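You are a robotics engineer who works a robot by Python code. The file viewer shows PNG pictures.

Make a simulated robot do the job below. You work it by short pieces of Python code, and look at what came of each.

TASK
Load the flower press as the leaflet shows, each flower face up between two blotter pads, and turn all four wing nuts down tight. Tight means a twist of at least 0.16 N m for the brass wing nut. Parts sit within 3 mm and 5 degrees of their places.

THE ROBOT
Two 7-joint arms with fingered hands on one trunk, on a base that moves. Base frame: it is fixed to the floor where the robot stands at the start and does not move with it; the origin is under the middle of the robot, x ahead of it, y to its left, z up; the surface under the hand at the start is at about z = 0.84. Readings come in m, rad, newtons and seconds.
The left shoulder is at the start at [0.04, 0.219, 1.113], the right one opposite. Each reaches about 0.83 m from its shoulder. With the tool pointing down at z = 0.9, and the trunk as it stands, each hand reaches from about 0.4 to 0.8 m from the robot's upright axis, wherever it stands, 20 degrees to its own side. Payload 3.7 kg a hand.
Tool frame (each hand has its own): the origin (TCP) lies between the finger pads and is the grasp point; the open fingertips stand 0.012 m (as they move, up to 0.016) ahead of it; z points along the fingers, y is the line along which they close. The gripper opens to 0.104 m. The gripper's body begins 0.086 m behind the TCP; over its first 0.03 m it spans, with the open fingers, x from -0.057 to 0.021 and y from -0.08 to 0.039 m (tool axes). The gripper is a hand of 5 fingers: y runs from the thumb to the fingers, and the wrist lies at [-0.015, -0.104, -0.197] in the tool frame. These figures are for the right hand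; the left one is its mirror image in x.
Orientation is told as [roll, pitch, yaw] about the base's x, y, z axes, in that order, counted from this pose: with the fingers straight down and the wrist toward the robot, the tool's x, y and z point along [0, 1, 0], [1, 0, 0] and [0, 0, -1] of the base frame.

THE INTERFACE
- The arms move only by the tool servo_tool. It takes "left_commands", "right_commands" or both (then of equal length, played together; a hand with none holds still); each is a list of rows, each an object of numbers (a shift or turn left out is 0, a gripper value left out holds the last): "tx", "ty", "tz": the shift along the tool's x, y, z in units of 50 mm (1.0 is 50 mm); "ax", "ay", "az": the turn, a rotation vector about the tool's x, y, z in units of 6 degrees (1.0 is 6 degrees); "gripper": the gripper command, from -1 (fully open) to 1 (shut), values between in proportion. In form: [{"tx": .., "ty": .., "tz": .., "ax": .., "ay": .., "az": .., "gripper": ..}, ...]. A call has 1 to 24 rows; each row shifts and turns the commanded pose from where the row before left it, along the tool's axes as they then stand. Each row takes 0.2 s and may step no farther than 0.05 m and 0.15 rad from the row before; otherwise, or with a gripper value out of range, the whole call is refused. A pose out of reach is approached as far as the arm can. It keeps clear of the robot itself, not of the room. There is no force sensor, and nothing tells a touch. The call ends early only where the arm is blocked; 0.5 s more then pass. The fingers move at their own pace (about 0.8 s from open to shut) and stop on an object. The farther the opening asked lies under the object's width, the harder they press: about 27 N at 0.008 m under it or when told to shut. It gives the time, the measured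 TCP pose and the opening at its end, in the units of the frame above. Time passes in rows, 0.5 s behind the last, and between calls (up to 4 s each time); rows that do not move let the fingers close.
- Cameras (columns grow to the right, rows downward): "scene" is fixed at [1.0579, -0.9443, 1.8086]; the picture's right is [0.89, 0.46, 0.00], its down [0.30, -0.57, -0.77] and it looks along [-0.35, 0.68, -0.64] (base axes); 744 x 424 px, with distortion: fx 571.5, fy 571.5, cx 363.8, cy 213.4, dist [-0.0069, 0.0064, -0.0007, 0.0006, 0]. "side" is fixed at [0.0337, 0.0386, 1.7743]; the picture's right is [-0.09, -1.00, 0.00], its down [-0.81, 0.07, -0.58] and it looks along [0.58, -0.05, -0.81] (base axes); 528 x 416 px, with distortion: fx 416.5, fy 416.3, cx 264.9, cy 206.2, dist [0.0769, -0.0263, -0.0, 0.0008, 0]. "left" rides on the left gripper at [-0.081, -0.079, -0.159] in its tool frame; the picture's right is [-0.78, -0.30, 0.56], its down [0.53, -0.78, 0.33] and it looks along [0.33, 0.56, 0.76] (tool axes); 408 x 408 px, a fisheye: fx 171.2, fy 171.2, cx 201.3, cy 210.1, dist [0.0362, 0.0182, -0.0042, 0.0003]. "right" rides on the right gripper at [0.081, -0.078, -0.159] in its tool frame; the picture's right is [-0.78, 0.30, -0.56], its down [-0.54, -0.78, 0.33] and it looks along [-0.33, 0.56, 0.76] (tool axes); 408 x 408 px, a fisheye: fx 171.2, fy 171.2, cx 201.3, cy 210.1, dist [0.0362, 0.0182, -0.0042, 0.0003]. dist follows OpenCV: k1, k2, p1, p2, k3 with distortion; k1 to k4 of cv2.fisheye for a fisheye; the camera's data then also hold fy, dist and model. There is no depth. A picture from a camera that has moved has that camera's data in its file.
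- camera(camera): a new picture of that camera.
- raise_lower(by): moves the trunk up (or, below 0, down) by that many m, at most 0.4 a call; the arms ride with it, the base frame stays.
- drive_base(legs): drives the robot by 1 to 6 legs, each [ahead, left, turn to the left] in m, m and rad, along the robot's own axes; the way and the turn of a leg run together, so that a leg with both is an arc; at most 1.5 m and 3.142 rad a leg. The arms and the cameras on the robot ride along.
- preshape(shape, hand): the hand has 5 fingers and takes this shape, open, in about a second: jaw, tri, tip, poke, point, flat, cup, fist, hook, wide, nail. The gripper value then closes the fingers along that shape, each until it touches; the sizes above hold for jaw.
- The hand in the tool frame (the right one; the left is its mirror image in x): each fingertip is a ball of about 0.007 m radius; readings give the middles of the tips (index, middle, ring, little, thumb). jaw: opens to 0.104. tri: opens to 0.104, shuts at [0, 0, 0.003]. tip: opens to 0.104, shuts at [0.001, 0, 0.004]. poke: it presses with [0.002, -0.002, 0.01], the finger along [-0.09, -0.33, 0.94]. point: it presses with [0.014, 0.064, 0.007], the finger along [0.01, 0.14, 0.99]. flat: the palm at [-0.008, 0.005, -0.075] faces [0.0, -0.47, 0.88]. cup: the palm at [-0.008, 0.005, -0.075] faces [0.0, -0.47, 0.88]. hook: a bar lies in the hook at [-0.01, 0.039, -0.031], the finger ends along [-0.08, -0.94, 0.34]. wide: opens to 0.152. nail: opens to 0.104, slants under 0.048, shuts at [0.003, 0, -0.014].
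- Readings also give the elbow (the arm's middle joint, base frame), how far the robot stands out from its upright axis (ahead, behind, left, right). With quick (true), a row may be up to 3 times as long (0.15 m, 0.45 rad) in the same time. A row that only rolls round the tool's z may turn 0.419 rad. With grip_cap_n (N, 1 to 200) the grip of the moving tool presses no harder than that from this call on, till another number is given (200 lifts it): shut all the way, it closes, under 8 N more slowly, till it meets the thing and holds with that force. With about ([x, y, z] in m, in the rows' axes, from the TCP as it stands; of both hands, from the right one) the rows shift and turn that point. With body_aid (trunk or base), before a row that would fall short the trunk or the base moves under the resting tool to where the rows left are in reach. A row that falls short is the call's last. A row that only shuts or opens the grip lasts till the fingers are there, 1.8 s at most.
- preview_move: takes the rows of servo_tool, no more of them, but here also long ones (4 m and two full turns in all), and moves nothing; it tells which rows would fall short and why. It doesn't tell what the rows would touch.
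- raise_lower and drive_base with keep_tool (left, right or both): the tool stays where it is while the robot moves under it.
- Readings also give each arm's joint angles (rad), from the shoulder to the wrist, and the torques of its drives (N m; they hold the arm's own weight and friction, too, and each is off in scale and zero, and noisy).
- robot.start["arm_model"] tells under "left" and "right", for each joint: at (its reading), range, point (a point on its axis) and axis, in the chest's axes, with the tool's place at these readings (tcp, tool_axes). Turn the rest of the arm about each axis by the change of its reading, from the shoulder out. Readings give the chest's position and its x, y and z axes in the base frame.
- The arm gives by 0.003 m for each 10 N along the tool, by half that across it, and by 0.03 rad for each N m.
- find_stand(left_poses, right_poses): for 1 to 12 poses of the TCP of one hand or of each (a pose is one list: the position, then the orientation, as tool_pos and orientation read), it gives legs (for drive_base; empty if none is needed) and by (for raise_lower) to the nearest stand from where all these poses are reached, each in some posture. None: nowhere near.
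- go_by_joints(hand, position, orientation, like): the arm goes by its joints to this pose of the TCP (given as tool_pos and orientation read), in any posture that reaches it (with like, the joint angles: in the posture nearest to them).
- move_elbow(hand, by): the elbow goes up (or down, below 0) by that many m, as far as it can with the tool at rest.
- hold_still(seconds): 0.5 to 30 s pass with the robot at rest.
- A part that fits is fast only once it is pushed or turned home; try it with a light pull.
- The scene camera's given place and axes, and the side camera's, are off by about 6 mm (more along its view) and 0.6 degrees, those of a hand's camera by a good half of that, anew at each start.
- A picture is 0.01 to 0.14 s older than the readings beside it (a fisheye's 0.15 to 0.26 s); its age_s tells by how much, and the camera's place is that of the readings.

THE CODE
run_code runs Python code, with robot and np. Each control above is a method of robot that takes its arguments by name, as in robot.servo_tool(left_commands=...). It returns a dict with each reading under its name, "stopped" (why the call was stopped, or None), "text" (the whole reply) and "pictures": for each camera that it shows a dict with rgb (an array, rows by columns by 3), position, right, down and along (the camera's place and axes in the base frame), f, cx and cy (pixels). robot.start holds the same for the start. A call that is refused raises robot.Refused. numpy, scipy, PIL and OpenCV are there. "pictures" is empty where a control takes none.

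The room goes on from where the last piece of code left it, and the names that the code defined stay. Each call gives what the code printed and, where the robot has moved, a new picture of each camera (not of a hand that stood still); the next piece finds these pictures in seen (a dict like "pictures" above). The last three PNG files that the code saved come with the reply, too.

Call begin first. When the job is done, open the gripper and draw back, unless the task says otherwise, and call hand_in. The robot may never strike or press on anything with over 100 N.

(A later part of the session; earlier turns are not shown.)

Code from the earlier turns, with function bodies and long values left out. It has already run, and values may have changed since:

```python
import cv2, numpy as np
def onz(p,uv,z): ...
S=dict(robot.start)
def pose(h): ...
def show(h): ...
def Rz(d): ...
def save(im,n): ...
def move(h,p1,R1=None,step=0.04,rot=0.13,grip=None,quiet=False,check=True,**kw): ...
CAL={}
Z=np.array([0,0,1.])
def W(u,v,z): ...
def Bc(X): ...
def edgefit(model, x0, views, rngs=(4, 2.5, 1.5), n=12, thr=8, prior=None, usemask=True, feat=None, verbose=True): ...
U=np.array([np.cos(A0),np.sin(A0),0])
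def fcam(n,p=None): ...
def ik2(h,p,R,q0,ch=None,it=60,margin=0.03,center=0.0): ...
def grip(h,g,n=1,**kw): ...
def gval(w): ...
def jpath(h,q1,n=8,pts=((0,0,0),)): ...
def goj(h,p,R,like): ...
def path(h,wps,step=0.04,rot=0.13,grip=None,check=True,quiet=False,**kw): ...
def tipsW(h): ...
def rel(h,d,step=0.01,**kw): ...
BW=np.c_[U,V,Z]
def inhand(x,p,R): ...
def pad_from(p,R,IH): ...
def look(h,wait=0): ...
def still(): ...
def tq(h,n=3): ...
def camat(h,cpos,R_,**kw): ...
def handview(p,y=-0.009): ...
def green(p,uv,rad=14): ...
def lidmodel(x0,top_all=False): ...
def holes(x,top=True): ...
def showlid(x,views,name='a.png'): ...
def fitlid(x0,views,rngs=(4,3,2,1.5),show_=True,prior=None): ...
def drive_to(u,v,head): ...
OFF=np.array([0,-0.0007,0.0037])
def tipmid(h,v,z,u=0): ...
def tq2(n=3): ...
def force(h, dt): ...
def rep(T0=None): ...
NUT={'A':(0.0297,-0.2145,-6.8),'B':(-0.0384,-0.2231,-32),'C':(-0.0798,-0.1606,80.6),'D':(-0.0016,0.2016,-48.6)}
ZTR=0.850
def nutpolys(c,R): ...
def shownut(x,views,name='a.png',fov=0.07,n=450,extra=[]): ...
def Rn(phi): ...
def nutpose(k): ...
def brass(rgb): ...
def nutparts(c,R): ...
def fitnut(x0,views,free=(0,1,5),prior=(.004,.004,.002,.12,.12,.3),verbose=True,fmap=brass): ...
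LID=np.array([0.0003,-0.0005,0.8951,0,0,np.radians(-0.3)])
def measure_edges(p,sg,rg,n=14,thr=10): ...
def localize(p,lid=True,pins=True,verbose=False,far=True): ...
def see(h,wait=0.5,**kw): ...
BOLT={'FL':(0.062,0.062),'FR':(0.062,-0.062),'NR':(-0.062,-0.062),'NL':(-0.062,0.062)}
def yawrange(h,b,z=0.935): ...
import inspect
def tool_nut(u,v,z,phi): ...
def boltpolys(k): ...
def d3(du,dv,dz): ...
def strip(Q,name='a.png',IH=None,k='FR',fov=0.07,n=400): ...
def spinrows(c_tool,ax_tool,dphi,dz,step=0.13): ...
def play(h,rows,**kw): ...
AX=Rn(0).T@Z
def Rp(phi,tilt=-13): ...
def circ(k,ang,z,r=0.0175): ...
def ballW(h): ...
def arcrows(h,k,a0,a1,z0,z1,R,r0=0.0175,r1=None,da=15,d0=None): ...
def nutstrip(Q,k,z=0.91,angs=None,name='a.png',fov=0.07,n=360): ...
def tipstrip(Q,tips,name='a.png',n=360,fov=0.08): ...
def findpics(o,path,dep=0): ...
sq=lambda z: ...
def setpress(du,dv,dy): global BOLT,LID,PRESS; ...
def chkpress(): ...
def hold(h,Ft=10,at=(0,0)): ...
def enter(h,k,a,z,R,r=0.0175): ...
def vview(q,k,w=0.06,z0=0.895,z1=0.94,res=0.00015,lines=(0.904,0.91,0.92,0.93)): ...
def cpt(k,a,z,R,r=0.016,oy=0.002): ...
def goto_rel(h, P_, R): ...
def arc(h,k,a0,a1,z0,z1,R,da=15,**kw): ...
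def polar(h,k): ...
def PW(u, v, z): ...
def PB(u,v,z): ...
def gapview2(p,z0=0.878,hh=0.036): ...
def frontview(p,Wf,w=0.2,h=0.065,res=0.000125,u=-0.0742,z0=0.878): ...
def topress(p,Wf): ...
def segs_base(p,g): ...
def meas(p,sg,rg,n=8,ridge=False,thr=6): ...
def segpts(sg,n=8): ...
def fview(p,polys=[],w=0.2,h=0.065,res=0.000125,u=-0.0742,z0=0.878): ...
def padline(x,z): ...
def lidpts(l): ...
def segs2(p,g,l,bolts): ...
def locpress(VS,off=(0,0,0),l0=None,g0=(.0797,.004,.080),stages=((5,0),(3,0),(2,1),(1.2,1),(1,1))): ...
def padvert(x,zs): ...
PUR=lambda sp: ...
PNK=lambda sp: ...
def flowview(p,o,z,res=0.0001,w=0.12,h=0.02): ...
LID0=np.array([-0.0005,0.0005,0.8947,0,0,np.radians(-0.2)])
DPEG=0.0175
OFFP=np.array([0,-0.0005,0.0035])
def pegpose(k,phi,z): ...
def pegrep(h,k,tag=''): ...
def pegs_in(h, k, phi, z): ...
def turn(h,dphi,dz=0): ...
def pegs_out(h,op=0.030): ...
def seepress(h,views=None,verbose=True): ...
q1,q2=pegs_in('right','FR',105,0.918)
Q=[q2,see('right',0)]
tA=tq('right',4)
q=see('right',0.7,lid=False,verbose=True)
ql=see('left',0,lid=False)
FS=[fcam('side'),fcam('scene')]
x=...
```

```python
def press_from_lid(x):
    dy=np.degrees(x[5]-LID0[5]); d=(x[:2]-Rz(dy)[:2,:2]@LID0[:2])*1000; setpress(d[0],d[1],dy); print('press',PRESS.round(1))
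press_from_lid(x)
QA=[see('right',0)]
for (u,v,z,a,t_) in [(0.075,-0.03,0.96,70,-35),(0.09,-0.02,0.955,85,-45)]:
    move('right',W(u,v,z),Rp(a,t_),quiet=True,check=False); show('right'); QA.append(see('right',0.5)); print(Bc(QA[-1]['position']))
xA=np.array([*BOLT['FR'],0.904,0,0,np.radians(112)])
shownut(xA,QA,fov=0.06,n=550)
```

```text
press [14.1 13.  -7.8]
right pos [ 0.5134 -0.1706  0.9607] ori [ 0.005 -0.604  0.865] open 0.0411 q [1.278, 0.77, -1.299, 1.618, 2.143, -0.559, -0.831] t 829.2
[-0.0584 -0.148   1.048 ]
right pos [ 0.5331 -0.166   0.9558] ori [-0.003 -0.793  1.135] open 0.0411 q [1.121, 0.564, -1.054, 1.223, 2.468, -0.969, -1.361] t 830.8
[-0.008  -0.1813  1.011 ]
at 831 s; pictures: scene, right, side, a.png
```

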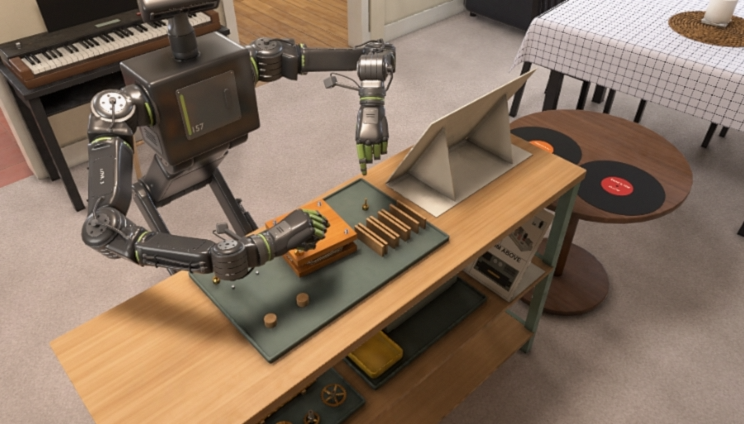

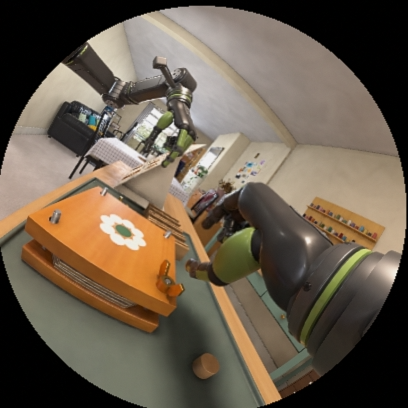

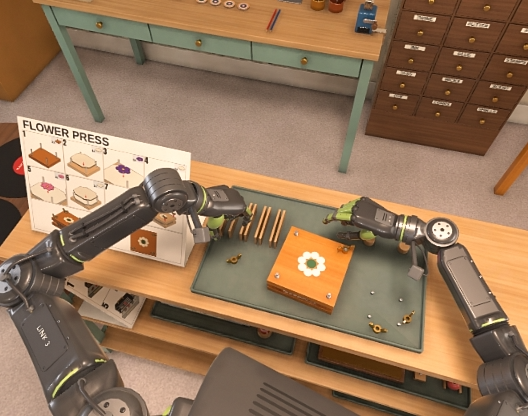

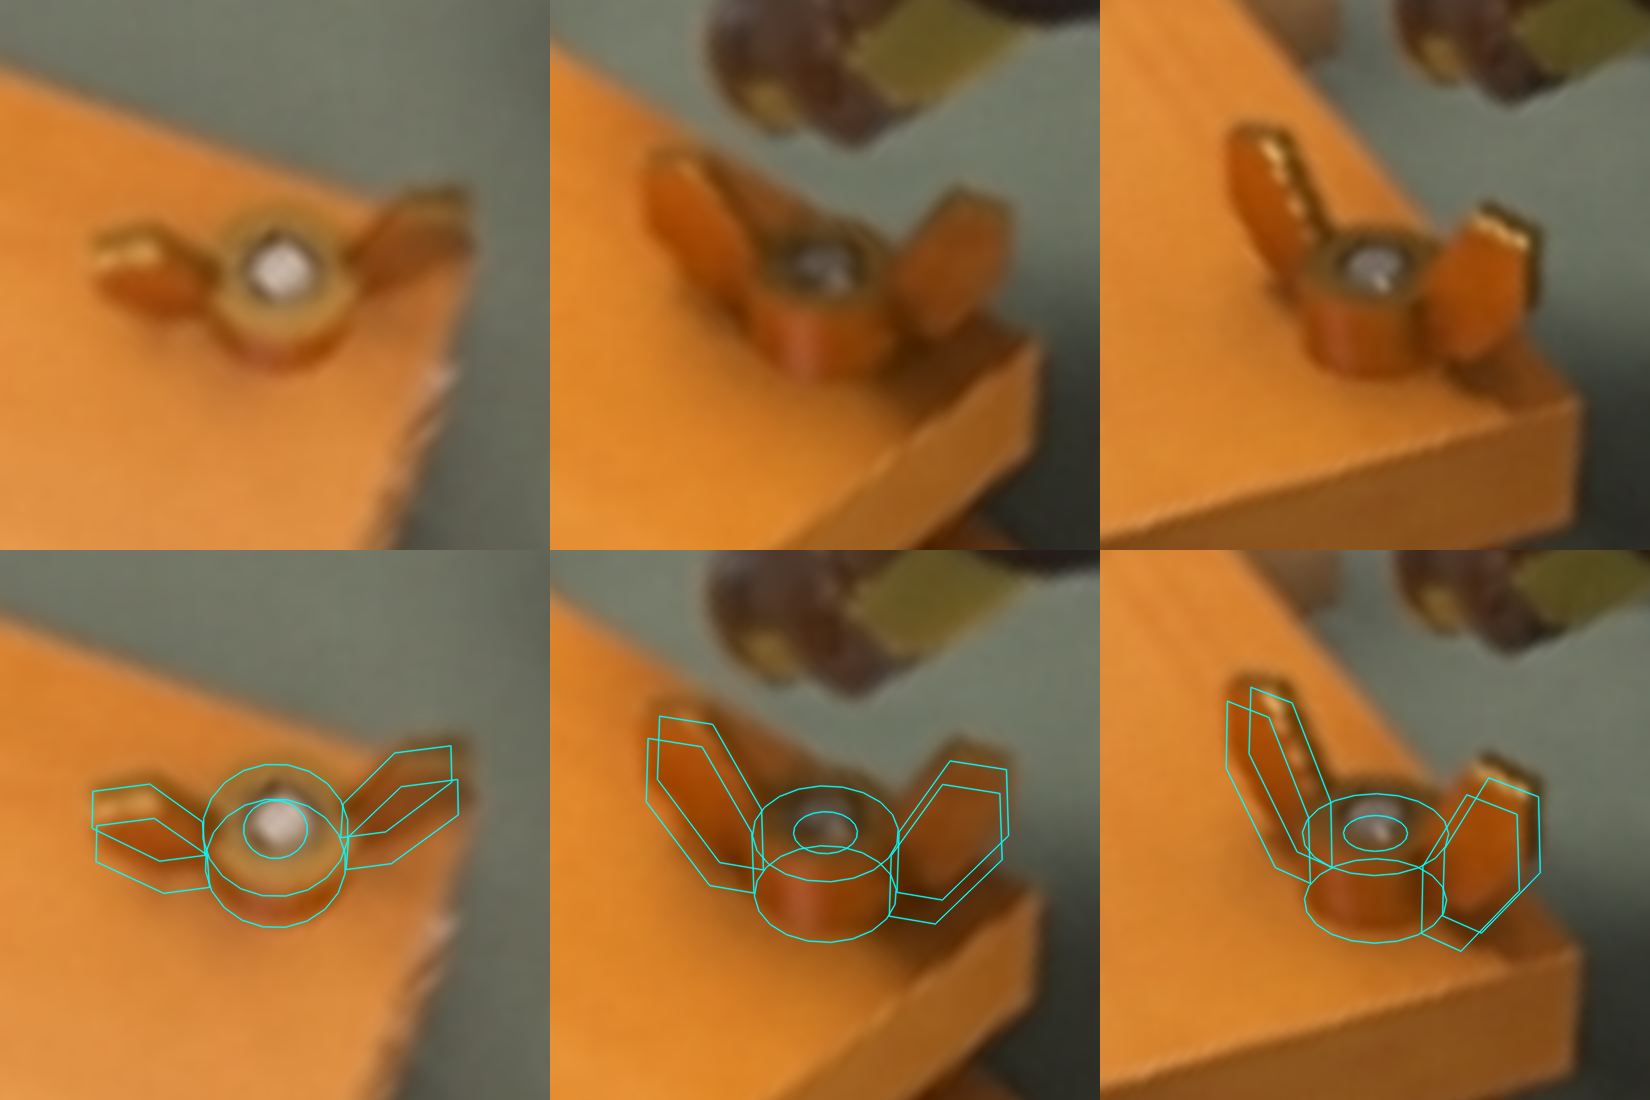

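```python
def RSr(th):
    z=Rz(th)@U; x=-Z; return np.c_[x,np.cross(z,x),z]
print(CAL['right'][0])
move('right',W(0.06,-0.12,1.03),Rp(40,-10))
for th,cp in[(0,(-0.06,-0.15)),(20,(-0.03,-0.17)),(40,(0.02,-0.19)),(55,(0.05,-0.19))]:
    for z in(0.99,0.906):
        R_=RSr(th); p_=W(*cp,z)-R_@CAL['right'][0]
        q,e,el=ik2('right',p_,R_,[1.4,0.6,-1.6,1.9,0,-1.2,0.1],center=0.2); print(th,z,q.round(2),round(e,4),Bc(el).round(2),Bc(p_).round(3))
```

```text
[ 0.0839 -0.0793 -0.1611]
right pos [ 0.4679 -0.2528  1.0298] ori [-0.001 -0.174  0.343] open 0.0411 q [1.897, 0.881, -1.688, 1.829, 1.562, -0.86, 0.335] t 833.3
0 0.99 [ 1.49  0.88 -1.56  2.11 -0.1  -0.59  0.04] 0.0 [-0.21 -0.45  1.1 ] [ 0.101 -0.071  1.074]
0 0.906 [ 1.26  0.86 -1.58  2.05 -0.48 -0.58  0.22] 0.0 [-0.22 -0.44  1.05] [ 0.101 -0.071  0.99 ]
20 0.99 [ 1.46  0.91 -1.51  1.96 -0.15 -0.06  0.07] 0.0 [-0.22 -0.45  1.09] [ 0.094 -0.04   1.074]
20 0.906 [ 1.06  0.86 -1.28  1.89 -0.63  0.    0.29] 0.0 [-0.23 -0.44  1.01] [ 0.094 -0.04   0.99 ]
40 0.99 [ 1.43  0.84 -1.45  1.67 -0.13  0.51  0.04] 0.0 [-0.2  -0.44  1.08] [ 0.092 -0.026  1.074]
40 0.906 [ 1.03  0.77 -1.13  1.61 -0.46  0.59  0.09] 0.0 [-0.22 -0.42  1.  ] [ 0.092 -0.026  0.99 ]
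55 0.99 [ 1.45  0.74 -1.46  1.47 -0.11  0.88  0.02] 0.0 [-0.18 -0.41  1.09] [ 0.077 -0.013  1.074]
55 0.906 [ 1.12  0.68 -1.21  1.4  -0.35  0.94  0.01] 0.0 [-0.19 -0.4   1.01] [ 0.077 -0.013  0.99 ]
at 833 s; pictures: scene, right, side
```

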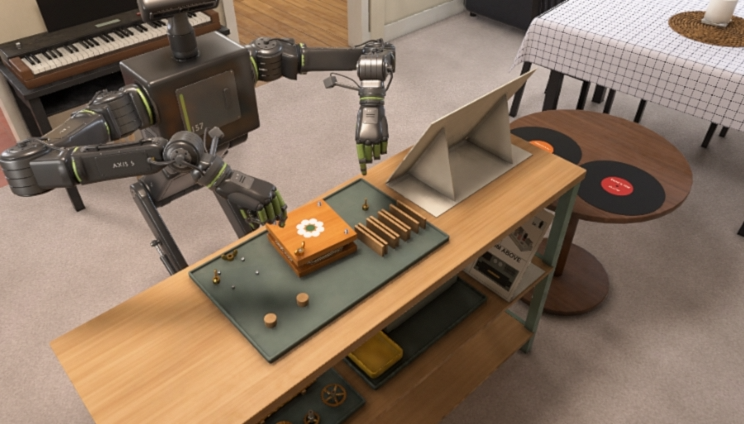

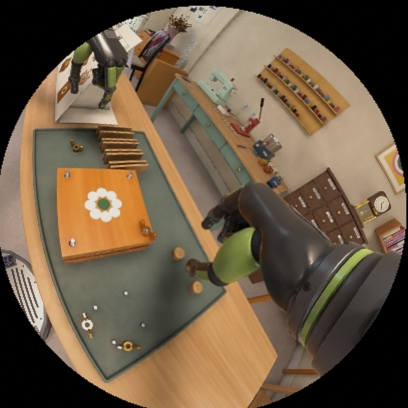

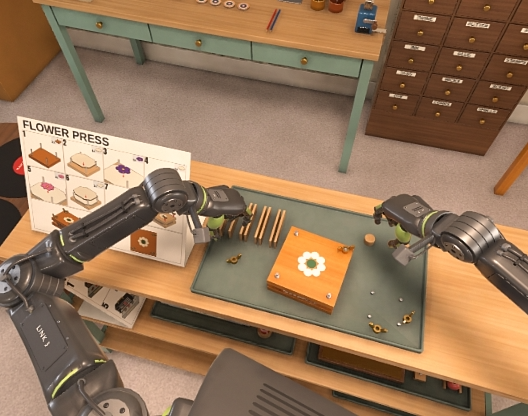

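```python
R_=RSr(-3); p_=W(-0.03,-0.145,0.99)-R_@CAL['right'][0]
q,e,el=ik2('right',p_,R_,[1.49,0.88,-1.56,2.11,-0.1,-0.59,0.04],center=0.2); jpath('right',q,n=4)
goj('right',p_,R_,q)
camat('right',(-0.03,-0.145,0.93),R_,step=0.02,quiet=True); QS=[look('right',0.7)]
camat('right',(-0.025,-0.14,0.912),R_,step=0.01,quiet=True); QS.append(look('right',0.7))
camat('right',(-0.025,-0.14,0.906),R_,step=0.005); QS.append(look('right',0.7))
save(np.vstack([np.hstack([vview(q,k,res=0.0001,z0=0.89,z1=0.935,lines=()) for q in QS]) for k in('FR','FL')]),'a.png')
```

```text
0.0 [array([ 0.059, -0.12 ,  1.032])] cam [-0.08 -0.12  1.18] elbow [-0.22 -0.45  1.18]
0.25 [array([ 0.102, -0.129,  1.021])] cam [-0.07 -0.12  1.11] elbow [-0.21 -0.44  1.16]
0.5 [array([ 0.132, -0.124,  1.028])] cam [-0.06 -0.13  1.06] elbow [-0.21 -0.44  1.14]
0.75 [array([ 0.144, -0.104,  1.048])] cam [-0.05 -0.14  1.02] elbow [-0.2  -0.43  1.12]
1.0 [array([ 0.135, -0.074,  1.074])] cam [-0.03 -0.14  0.99] elbow [-0.2  -0.43  1.09]
right pos [ 0.5545 -0.2332  1.0744] ori [-1.574  0.002  1.163] open 0.0411 q [1.48, 0.817, -1.536, 2.004, -0.079, -0.599, 0.005] t 835.9
right pos [ 0.5592 -0.2294  0.9896] ori [-1.571  0.001  1.161] open 0.0411 q [1.199, 0.771, -1.461, 1.927, -0.379, -0.562, 0.091] t 840.1
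at 841 s; pictures: scene, right, side, a.png
```

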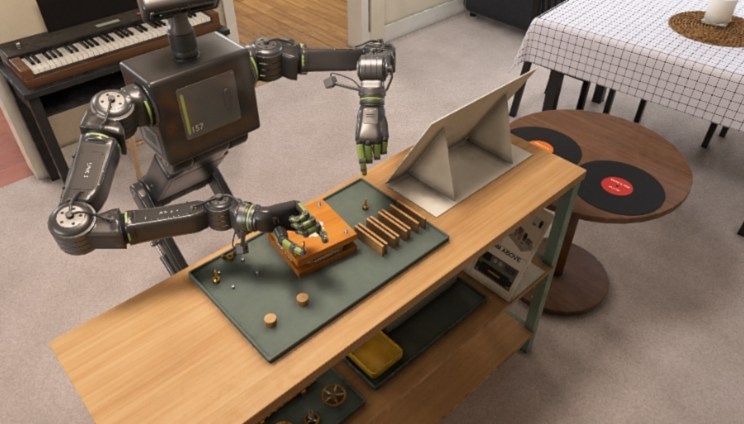

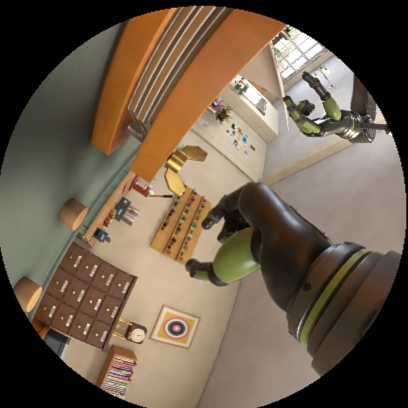

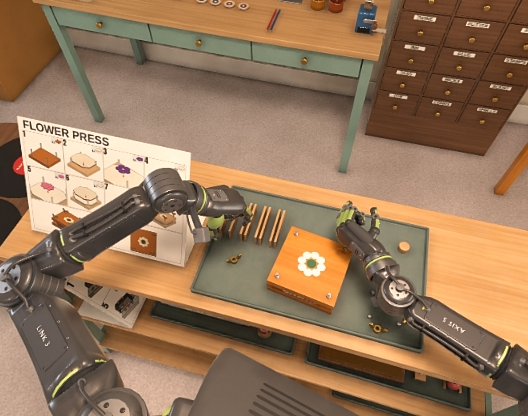

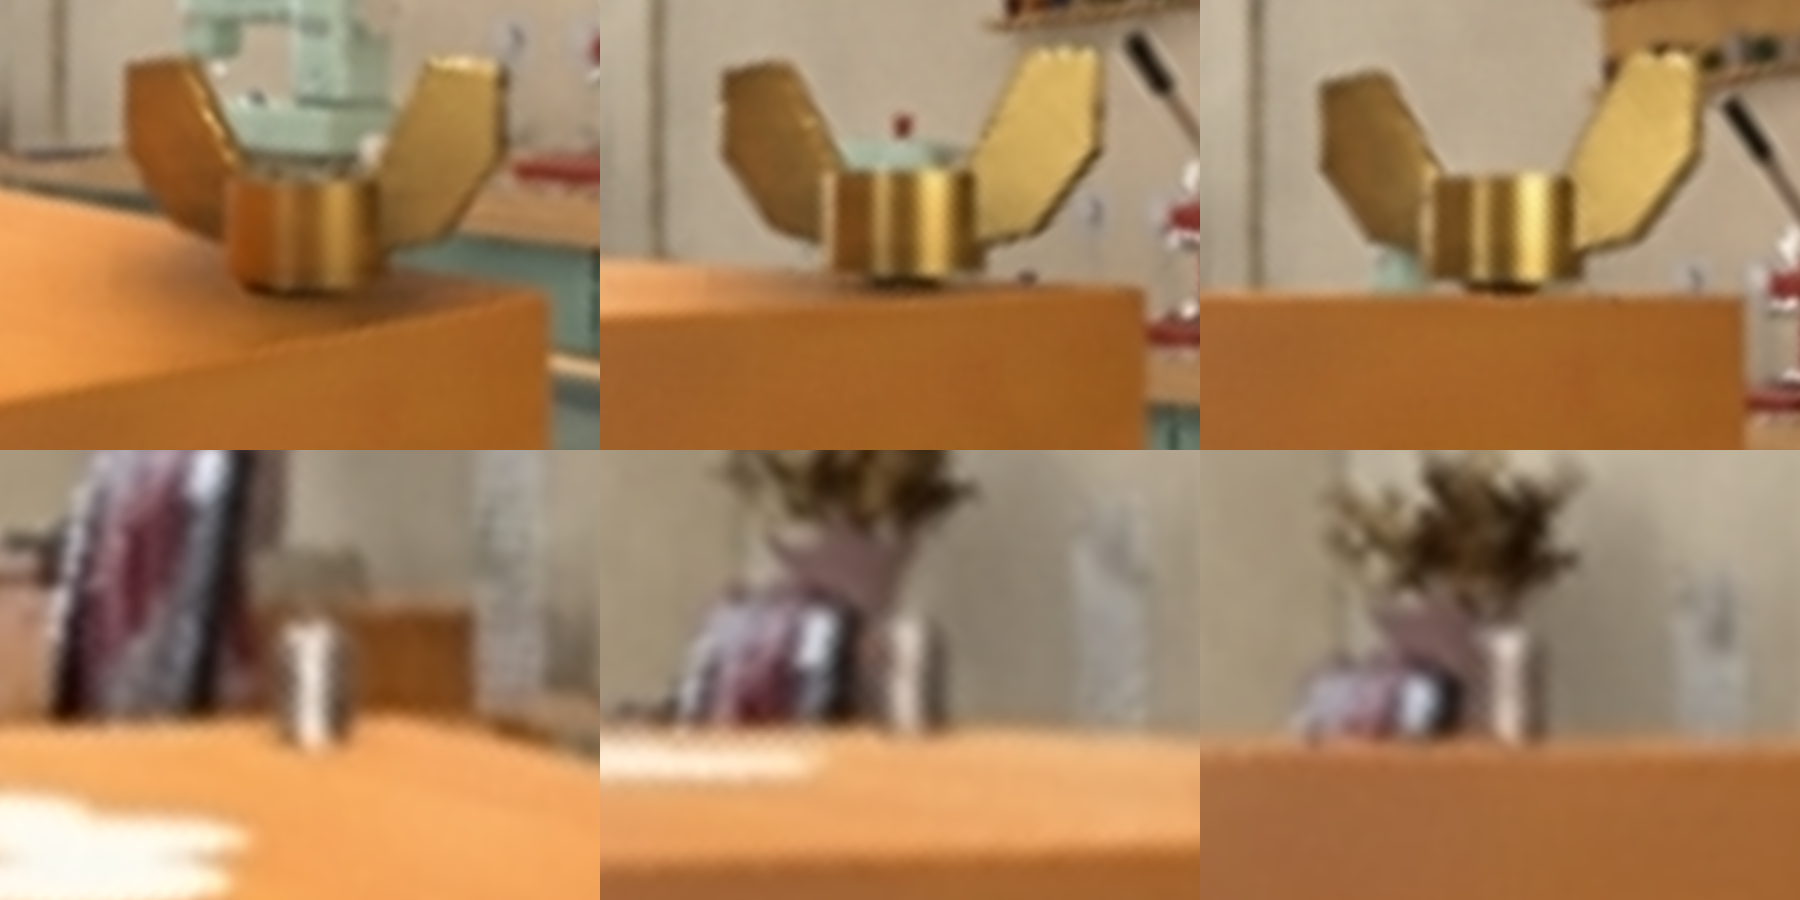

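```python
camat('right',(-0.03,-0.145,0.99),R_,step=0.02,quiet=True)
p_=W(0.03,-0.18,1.03); R2_=Rn(10)
q,e,el=ik2('right',p_,R2_,[1.8,0.85,-1.6,1.85,1.3,-1.1,0.8],center=0.2); print(q,e); jpath('right',q,n=4)
goj('right',p_,R2_,q)
grip('right',gval(0.054),2,grip_cap_n=6)
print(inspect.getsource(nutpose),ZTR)
def hovernut(h,k,phi=None):
    u,v,a=NUT[k]; a=a if phi is None else phi; R=Rn(a)
    move(h,W(u,v,0.93)-R@OFF,R,quiet=True); move(h,W(u,v,0.884)-R@OFF,R,step=0.02,quiet=True); q=see(h,0.7,verbose=True)
    xn=fitnut(nutpose(k),[q]); shownut(xn,[q]); return xn,q
xn,q=hovernut('right','B'); print(nutpose('B')*1000)
```

```text
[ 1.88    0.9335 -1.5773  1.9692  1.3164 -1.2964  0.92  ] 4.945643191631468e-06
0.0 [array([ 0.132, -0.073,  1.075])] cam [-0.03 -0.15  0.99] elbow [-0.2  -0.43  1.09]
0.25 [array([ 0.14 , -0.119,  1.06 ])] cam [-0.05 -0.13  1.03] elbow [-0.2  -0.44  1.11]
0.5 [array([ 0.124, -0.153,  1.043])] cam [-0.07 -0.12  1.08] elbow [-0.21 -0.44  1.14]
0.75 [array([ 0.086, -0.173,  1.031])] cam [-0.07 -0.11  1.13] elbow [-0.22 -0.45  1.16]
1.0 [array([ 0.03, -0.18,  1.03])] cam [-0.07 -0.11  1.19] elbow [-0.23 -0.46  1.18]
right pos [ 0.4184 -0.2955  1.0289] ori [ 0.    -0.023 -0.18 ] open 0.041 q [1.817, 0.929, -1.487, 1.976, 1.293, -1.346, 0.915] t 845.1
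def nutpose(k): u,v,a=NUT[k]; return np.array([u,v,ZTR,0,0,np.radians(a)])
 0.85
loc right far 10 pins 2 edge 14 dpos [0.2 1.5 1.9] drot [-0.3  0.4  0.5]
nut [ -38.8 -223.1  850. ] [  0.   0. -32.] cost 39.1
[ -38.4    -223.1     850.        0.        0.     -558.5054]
at 850 s; pictures: scene, right, side, a.png
```

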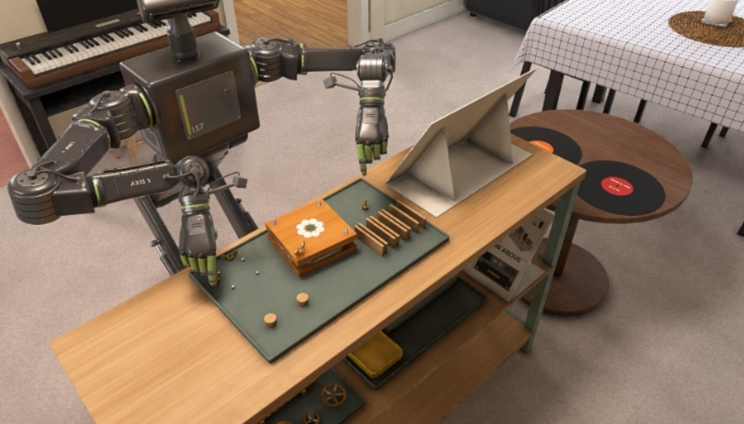

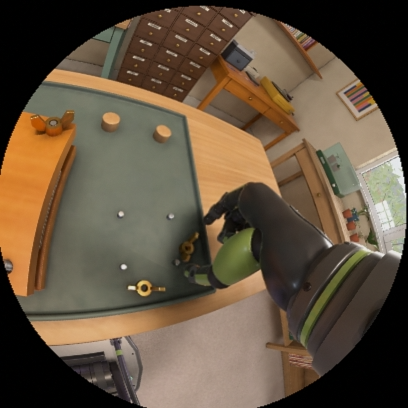

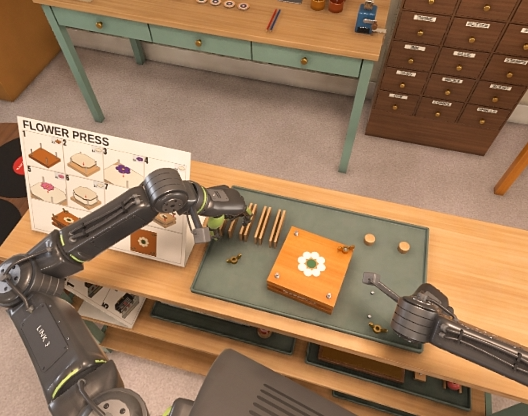

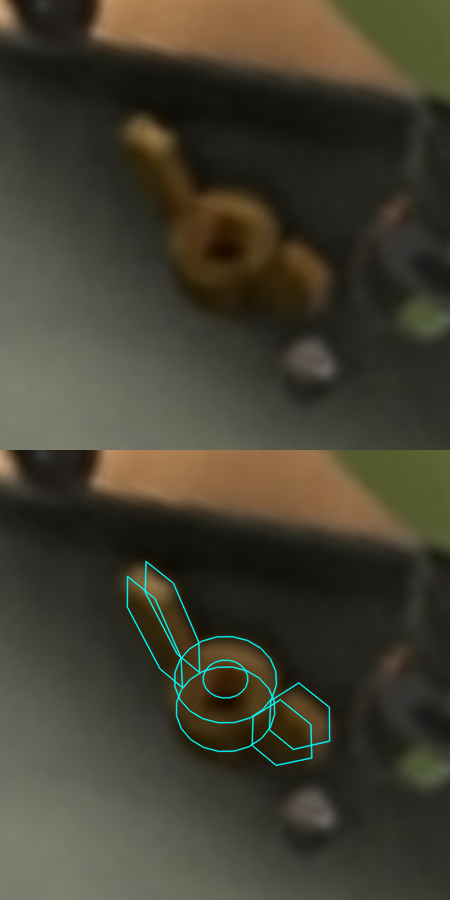

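```python
print(Bc(onz(q,[203,250],0.853)) if True else '')
def picknut(h,xn,phi):
    R=Rn(phi); tgt=W(xn[0],xn[1],0.865)
    move(h,W(xn[0],xn[1],0.874)-R@OFF,R,step=0.006,quiet=True); q=see(h,0.5); x1=fitnut(xn,[q])
    tgt=W(x1[0],x1[1],0.865); move(h,tgt-R@OFF,R,step=0.005,quiet=True); q=see(h,0.5); x2=fitnut(x1,[q])
    tm=Bc(tipsW(h)[[0,4]].mean(0)); print('tips-mid minus nut',((tm-x2[:3])*1000).round(1))
    return x2,q
x2,q=picknut('right',xn,-32); shownut(x2,[q])
```

```text
[-0.0437 -0.2492  0.853 ]
nut [ -38.6 -223.1  850. ] [  0.    0.  -33.1] cost 38.2
nut [ -38.5 -223.4  850. ] [  0.   0. -32.] cost 57.9
tips-mid minus nut [ 0.8 -0.7 16. ]
at 853 s; pictures: scene, right, side, a.png
```

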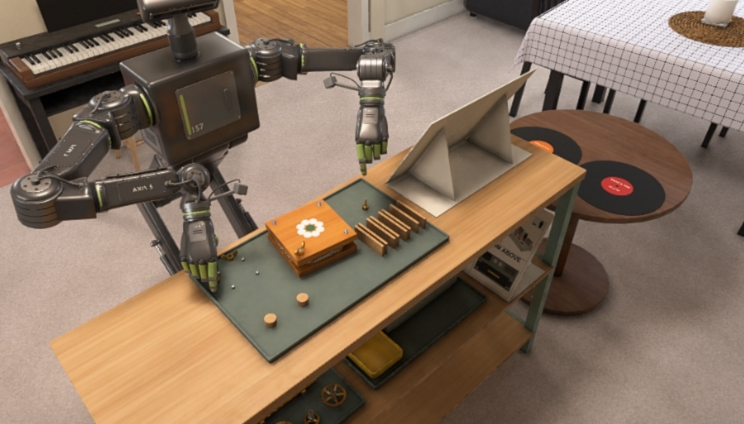

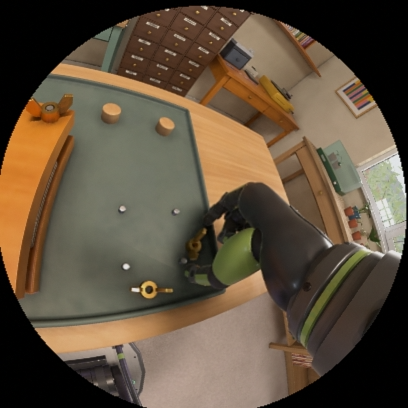

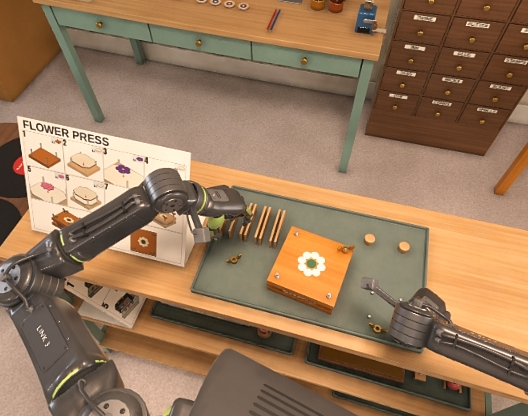

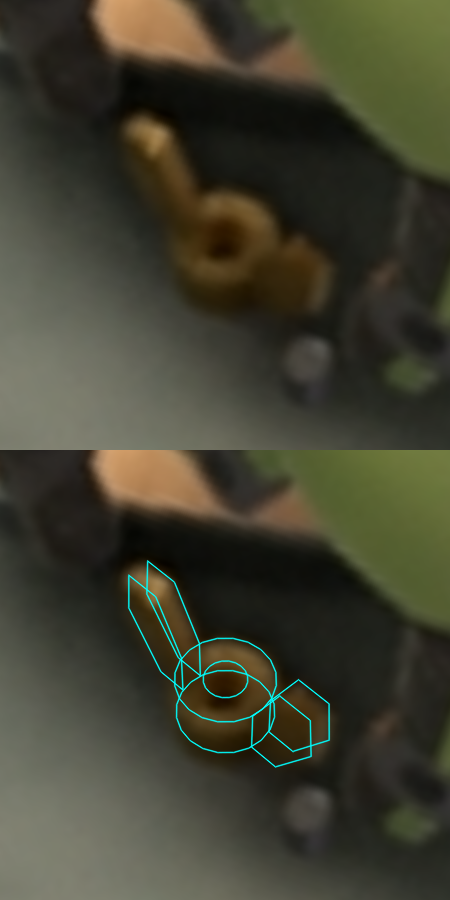

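```python
def closenut(h,x2):
    grip(h,gval(0.033),1,grip_cap_n=6); grip(h,gval(0.033),4); q=see(h,0); x3=fitnut(x2,[q]); print('open',S[h+'_opening'],np.array(S[h+'_fingertips'])[[0,4]].tolist())
    IH=inhand(x3,q['tp'],q['tR']); print('in hand',(IH[0]*1000).round(1))
    rel(h,d3(0,0,24),step=0.004); q2=see(h,0.5); x4=pad_from(q2['tp'],q2['tR'],IH); x5=fitnut(x4,[q2],free=(2,3,4,5)); print('pred',(x4[:3]*1000).round(1),np.degrees(x4[3:]).round(1))
    return IH,[q,q2]
NHB,Q=closenut('right',x2); strip(Q,IH=NHB,n=500)
```

```text
nut [ -41.  -217.2  850. ] [  0.    0.  -58.2] cost 78.4
open 0.0321 [[-0.001, 0.0224, 0.0034], [0.0001, -0.0238, 0.0035]]
in hand [ 3.7 -6.9 18.9]
nut [ -40.5 -217.1  861.1] [-14.4 -26.6 -64.9] cost 364.9
pred [ -40.5 -217.1  874.2] [  0.1   0.1 -58.1]
at 857 s; pictures: scene, right, side, a.png
```

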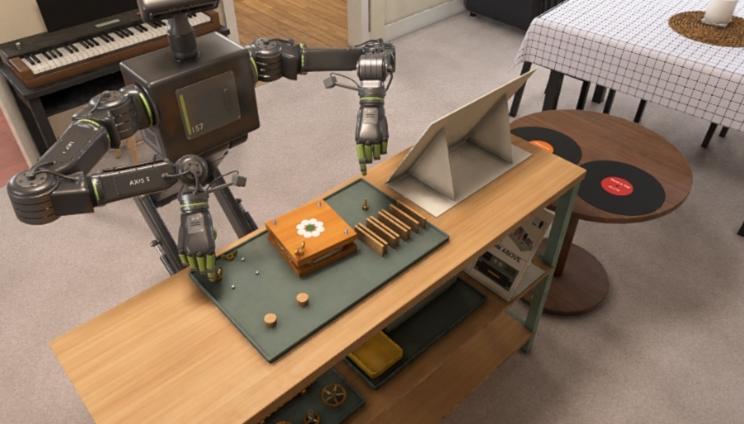

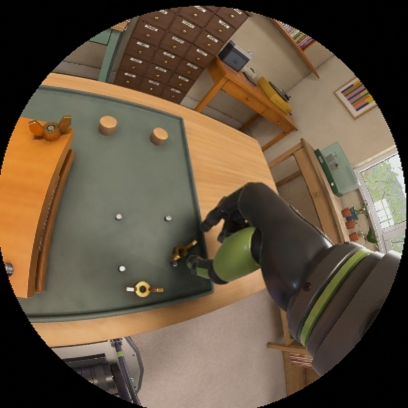

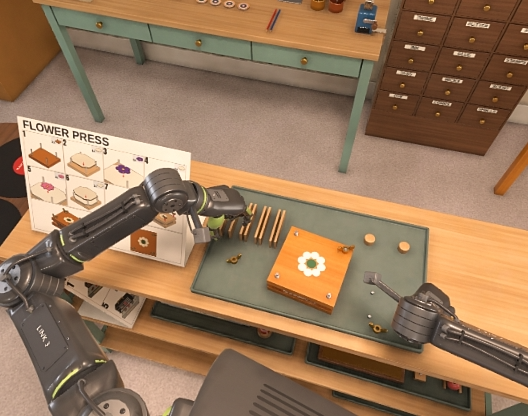

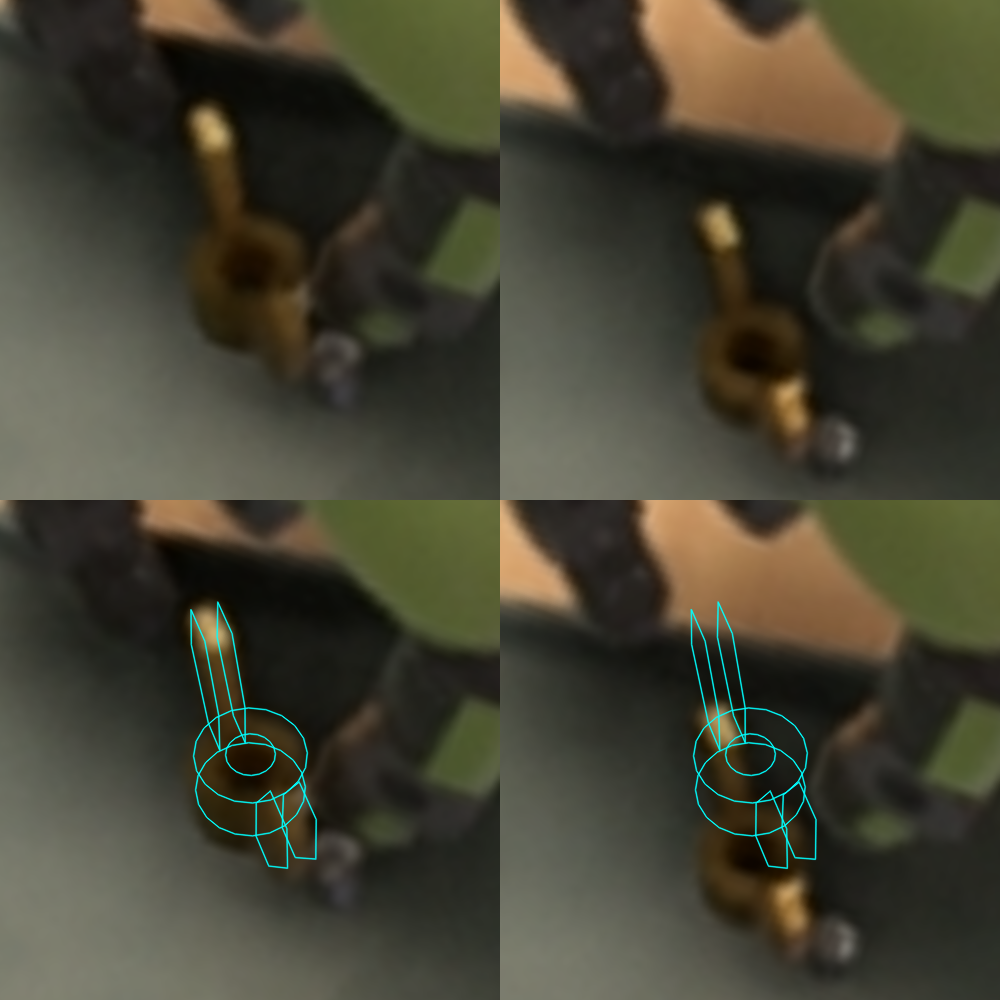

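```python
grip('right',gval(0.030),3)
NUT['B']=(-0.0415,-0.2155,-58)
xn,q=hovernut('right','B',32)
```

```text
loc right far 71 pins 2 edge 66 dpos [ 0.2  2.  -0.9] drot [-1.4 -0.2 -0.1]
nut [ -39.9 -214.7  850. ] [  0.    0.  -60.8] cost 24.0
at 862 s; pictures: scene, right, side, a.png
```

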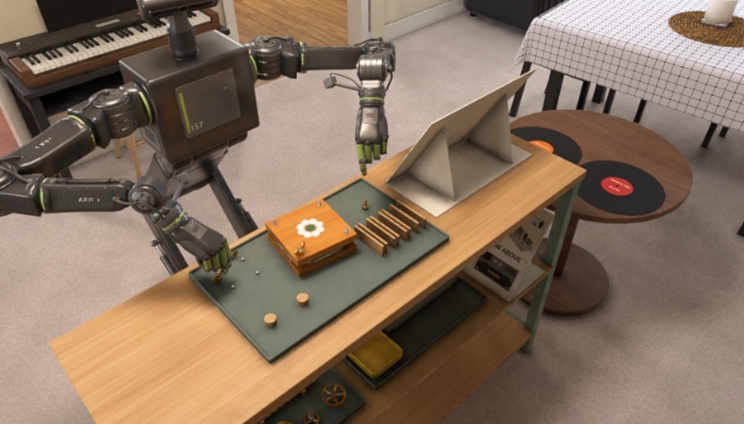

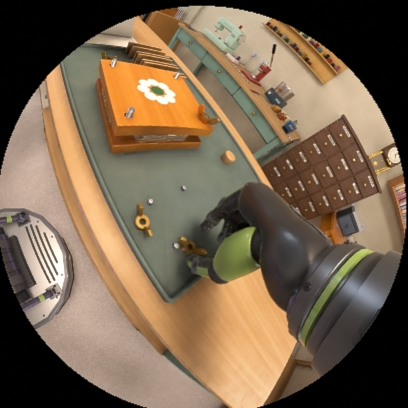

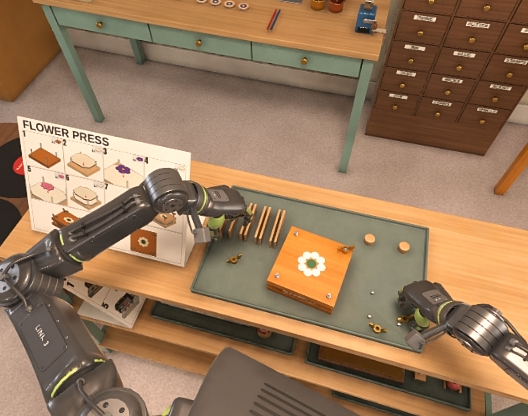

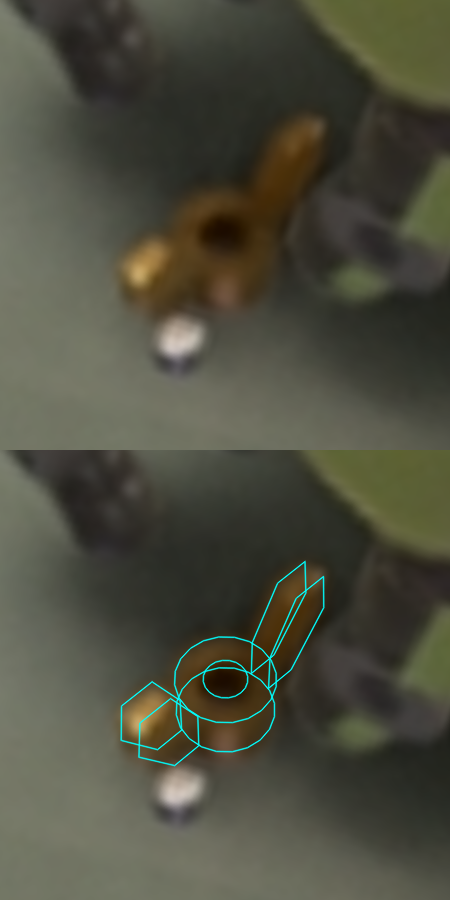

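```python
def picknut(h,xn,phi,zb=0.857):
    R=Rn(phi)
    move(h,W(xn[0],xn[1],0.868)-R@OFFP,R,step=0.006,quiet=True); t0=tq(h,2); q=see(h,0); x1=fitnut(xn,[q])
    move(h,W(x1[0],x1[1],zb)-R@OFFP,R,step=0.004,quiet=True); t1=tq(h,2); q=see(h,0); x2=fitnut(x1,[q])
    tm=Bc(tipsW(h)[[0,4]].mean(0)); print('tips-mid minus nut',((tm-x2[:3])*1000).round(1),'force',force(h,t1-t0).round(1))
    return x2,q
x2,q=picknut('right',xn,29); shownut(x2,[q])
```

```text
nut [ -39.8 -215.3  850. ] [  0.   0. -60.] cost 28.6
nut [ -40.8 -215.4  850. ] [  0.    0.  -60.7] cost 37.4
tips-mid minus nut [ 0.3 -0.3  7. ] force [ 0.1  0.7 -1.1]
at 866 s; pictures: scene, right, side, a.png
```

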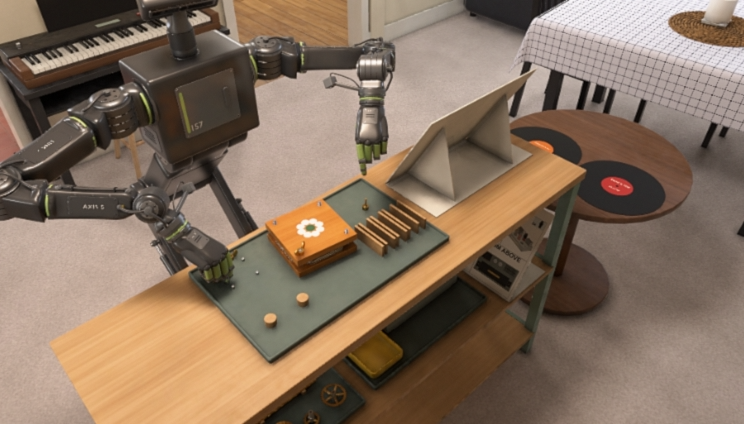

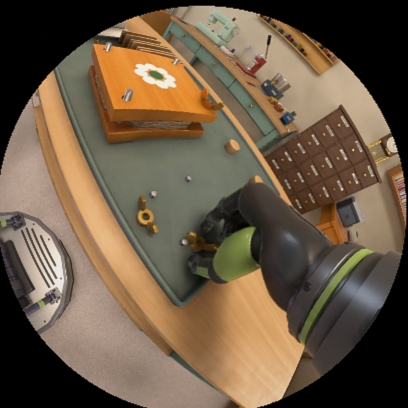

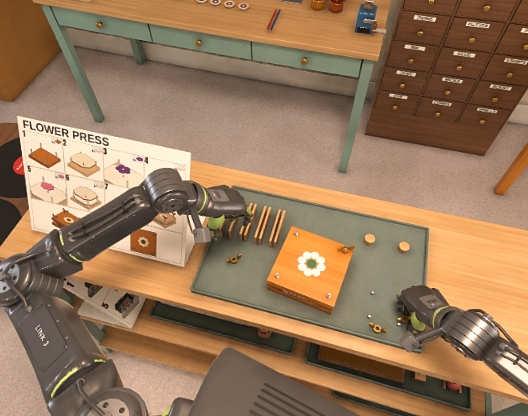

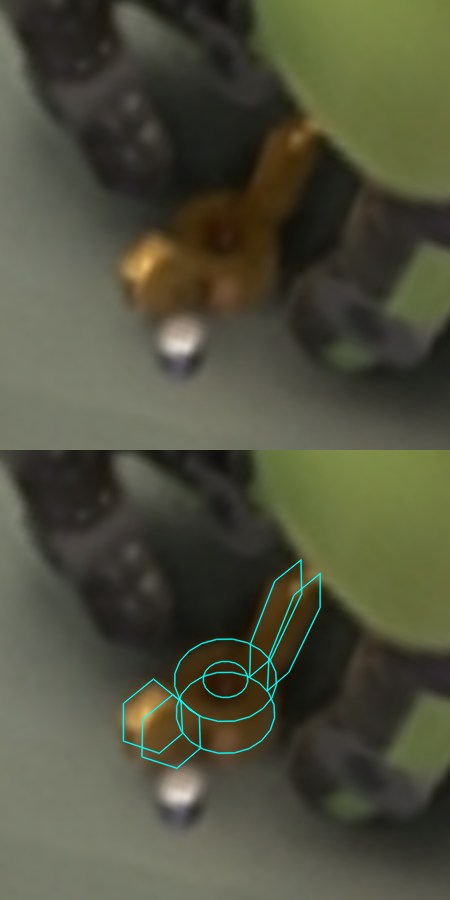

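```python
def closenut(h,x2,op=0.010):
    grip(h,gval(0.018),2,grip_cap_n=5); grip(h,gval(op),5); q=see(h,0); x3=fitnut(x2,[q]); print('open',S[h+'_opening'],np.array(S[h+'_fingertips'])[[0,4]].tolist())
    IH=inhand(x3,q['tp'],q['tR']); print('in hand',(IH[0]*1000).round(1))
    rel(h,d3(0,0,20),step=0.004); q2=see(h,0.5); x4=pad_from(q2['tp'],q2['tR'],IH); x5=fitnut(x4,[q2],free=(2,3,4,5)); print('pred',(x4[:3]*1000).round(1),np.degrees(x4[3:]).round(1),np.array(S[h+'_fingertips'])[[0,4]].tolist())
    return IH,[q,q2]
NHB,Q=closenut('right',x2); strip(Q,IH=NHB,n=500)
```

```text
nut [ -40.7 -214.4  850. ] [  0.    0.  -60.7] cost 44.5
open 0.0122 [[0.0006, 0.0129, 0.0043], [0.0002, -0.0142, 0.0031]]
in hand [ 1.5  0.  10.6]
nut [ -40.3 -214.3  868.7] [ -1.9   0.9 -55.9] cost 23.9
pred [ -40.3 -214.3  869.5] [  0.   -0.  -60.7] [[0.0006, 0.0129, 0.0043], [0.0002, -0.0142, 0.0031]]
at 870 s; pictures: scene, right, side, a.png
```

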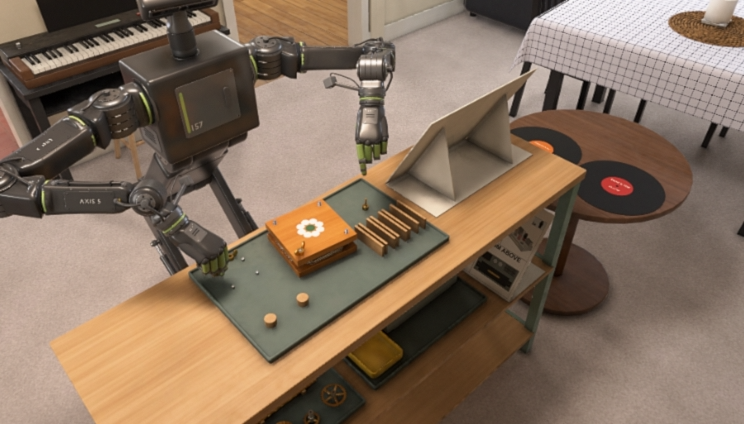

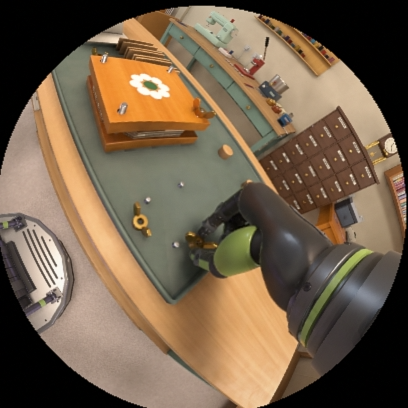

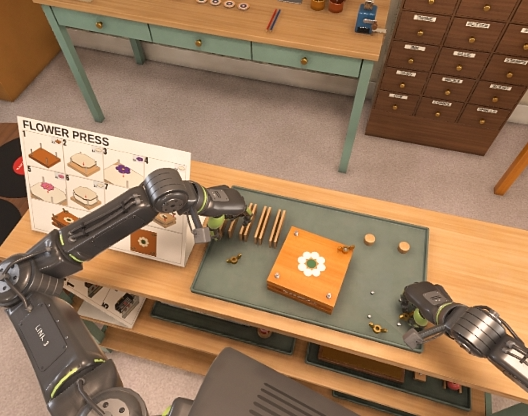

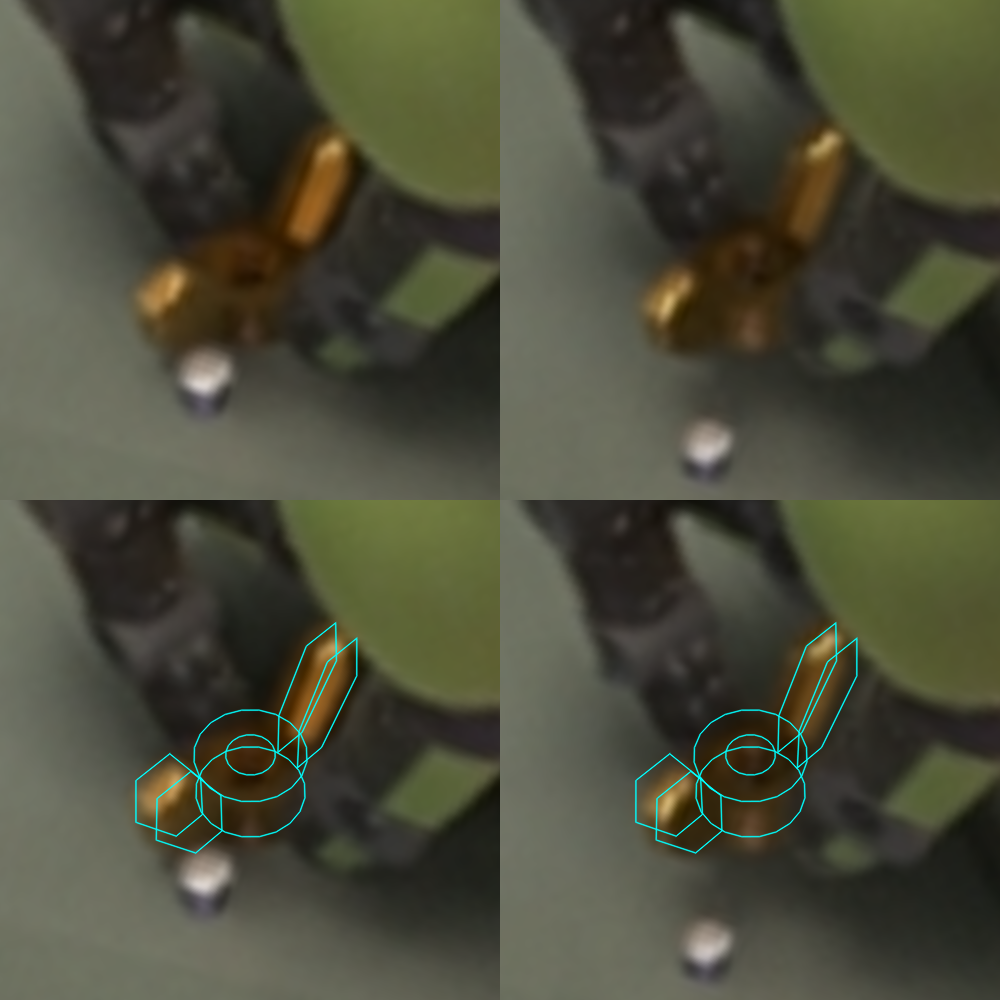

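```python
WING=np.array([(7.4,10.5),(13,22),(19.4,21.3),(19.4,12.5),(13.4,4.8),(7.4,3.2)])/1000
def nutpolys(c,R):
    t=np.linspace(0,2*np.pi,20,endpoint=False); ci=np.c_[np.cos(t),np.sin(t),0*t]; out=[]
    out.append(ci*0.00765+[0,0,.0105]); out.append(ci*0.004+[0,0,.0105]); out.append(ci*0.00765)
    for s in(1,-1):
        for y in(.0017,-.0017): out.append(np.c_[s*WING[:,0],np.full(6,y),WING[:,1]])
    return [c+o@R.T for o in out]
ZTR=0.8487
x3=x2.copy(); x3[2]=ZTR
x3=fitnut(x3,[q]); x3=fitnut(x3,[Q[0]]); NHB=inhand(x3,Q[0]['tp'],Q[0]['tR']); print(NHB[0]*1000)
x4=pad_from(Q[1]['tp'],Q[1]['tR'],NHB); x5=fitnut(x4,[Q[1]]); print(x4[:3]*1000); NHB=inhand(x5,Q[1]['tp'],Q[1]['tR']); print(NHB[0]*1000)
def tool_nut(u,v,z,phi,IH):
    R=Rn(phi); return W(u,v,z)-R@IH[0],R
rel('right',d3(0,0,65),step=0.015)
path('right',[tool_nut(*BOLT['NR'],0.935,a,NHB) for a in(45,80,115)],step=0.025,quiet=True)
move('left',W(-0.03,0.12,0.98),Rn(-40),quiet=True)
ql=see('left',0.5,lid=False); pr,q=seepress('right',[ql,fcam('side')]); setpress(*pr)
move('right',*tool_nut(*BOLT['NR'],0.922,115,NHB),step=0.006,quiet=True)
q=see('right',0.5,verbose=True); ql=see('left',0); xn=pad_from(q['tp'],q['tR'],NHB); print((xn[:3]*1000).round(1),np.degrees(xn[3:]).round(1),np.array(BOLT['NR'])*1000)
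def boltpolys(k):
    t=np.linspace(0,2*np.pi,16,endpoint=False); u,v=BOLT[k]
    return [np.array([W(u+0.0038*np.cos(a),v+0.0038*np.sin(a),z) for a in t]) for z in(0.904,0.9155)]
shownut(xn,[Q[1],q,ql][1:],fov=0.07,n=600,extra=[(o,(255,0,255)) for o in boltpolys('NR')]); strip(Q,'b.png',IH=NHB)
```

```text
nut [ -41.2 -215.2  848.7] [  0.    0.  -61.2] cost 50.8
nut [ -41.2 -214.   848.7] [  0.    0.  -60.5] cost 55.2
[ 1.9873 -0.2302 11.8984]
nut [ -40.9 -213.8  868.2] [  0.   -0.  -56.1] cost 30.5
[ -40.7113 -213.9928  868.1711]
[ 2.2484 -0.3395 11.8966]
press seen [14.4 12.8] -7.6 known [14.1 13.  -7.8]
loc right far 13 pins 2 edge 30 dpos [ 0.1 -0.1 -0.9] drot [ 0.9 -0.1 -3. ]
[-55.8 -39.8 921.8] [ 0.2 -0.3 29.6] [-55.263  -40.4385]
at 879 s; pictures: scene, right, left, side, a.png, b.png
```

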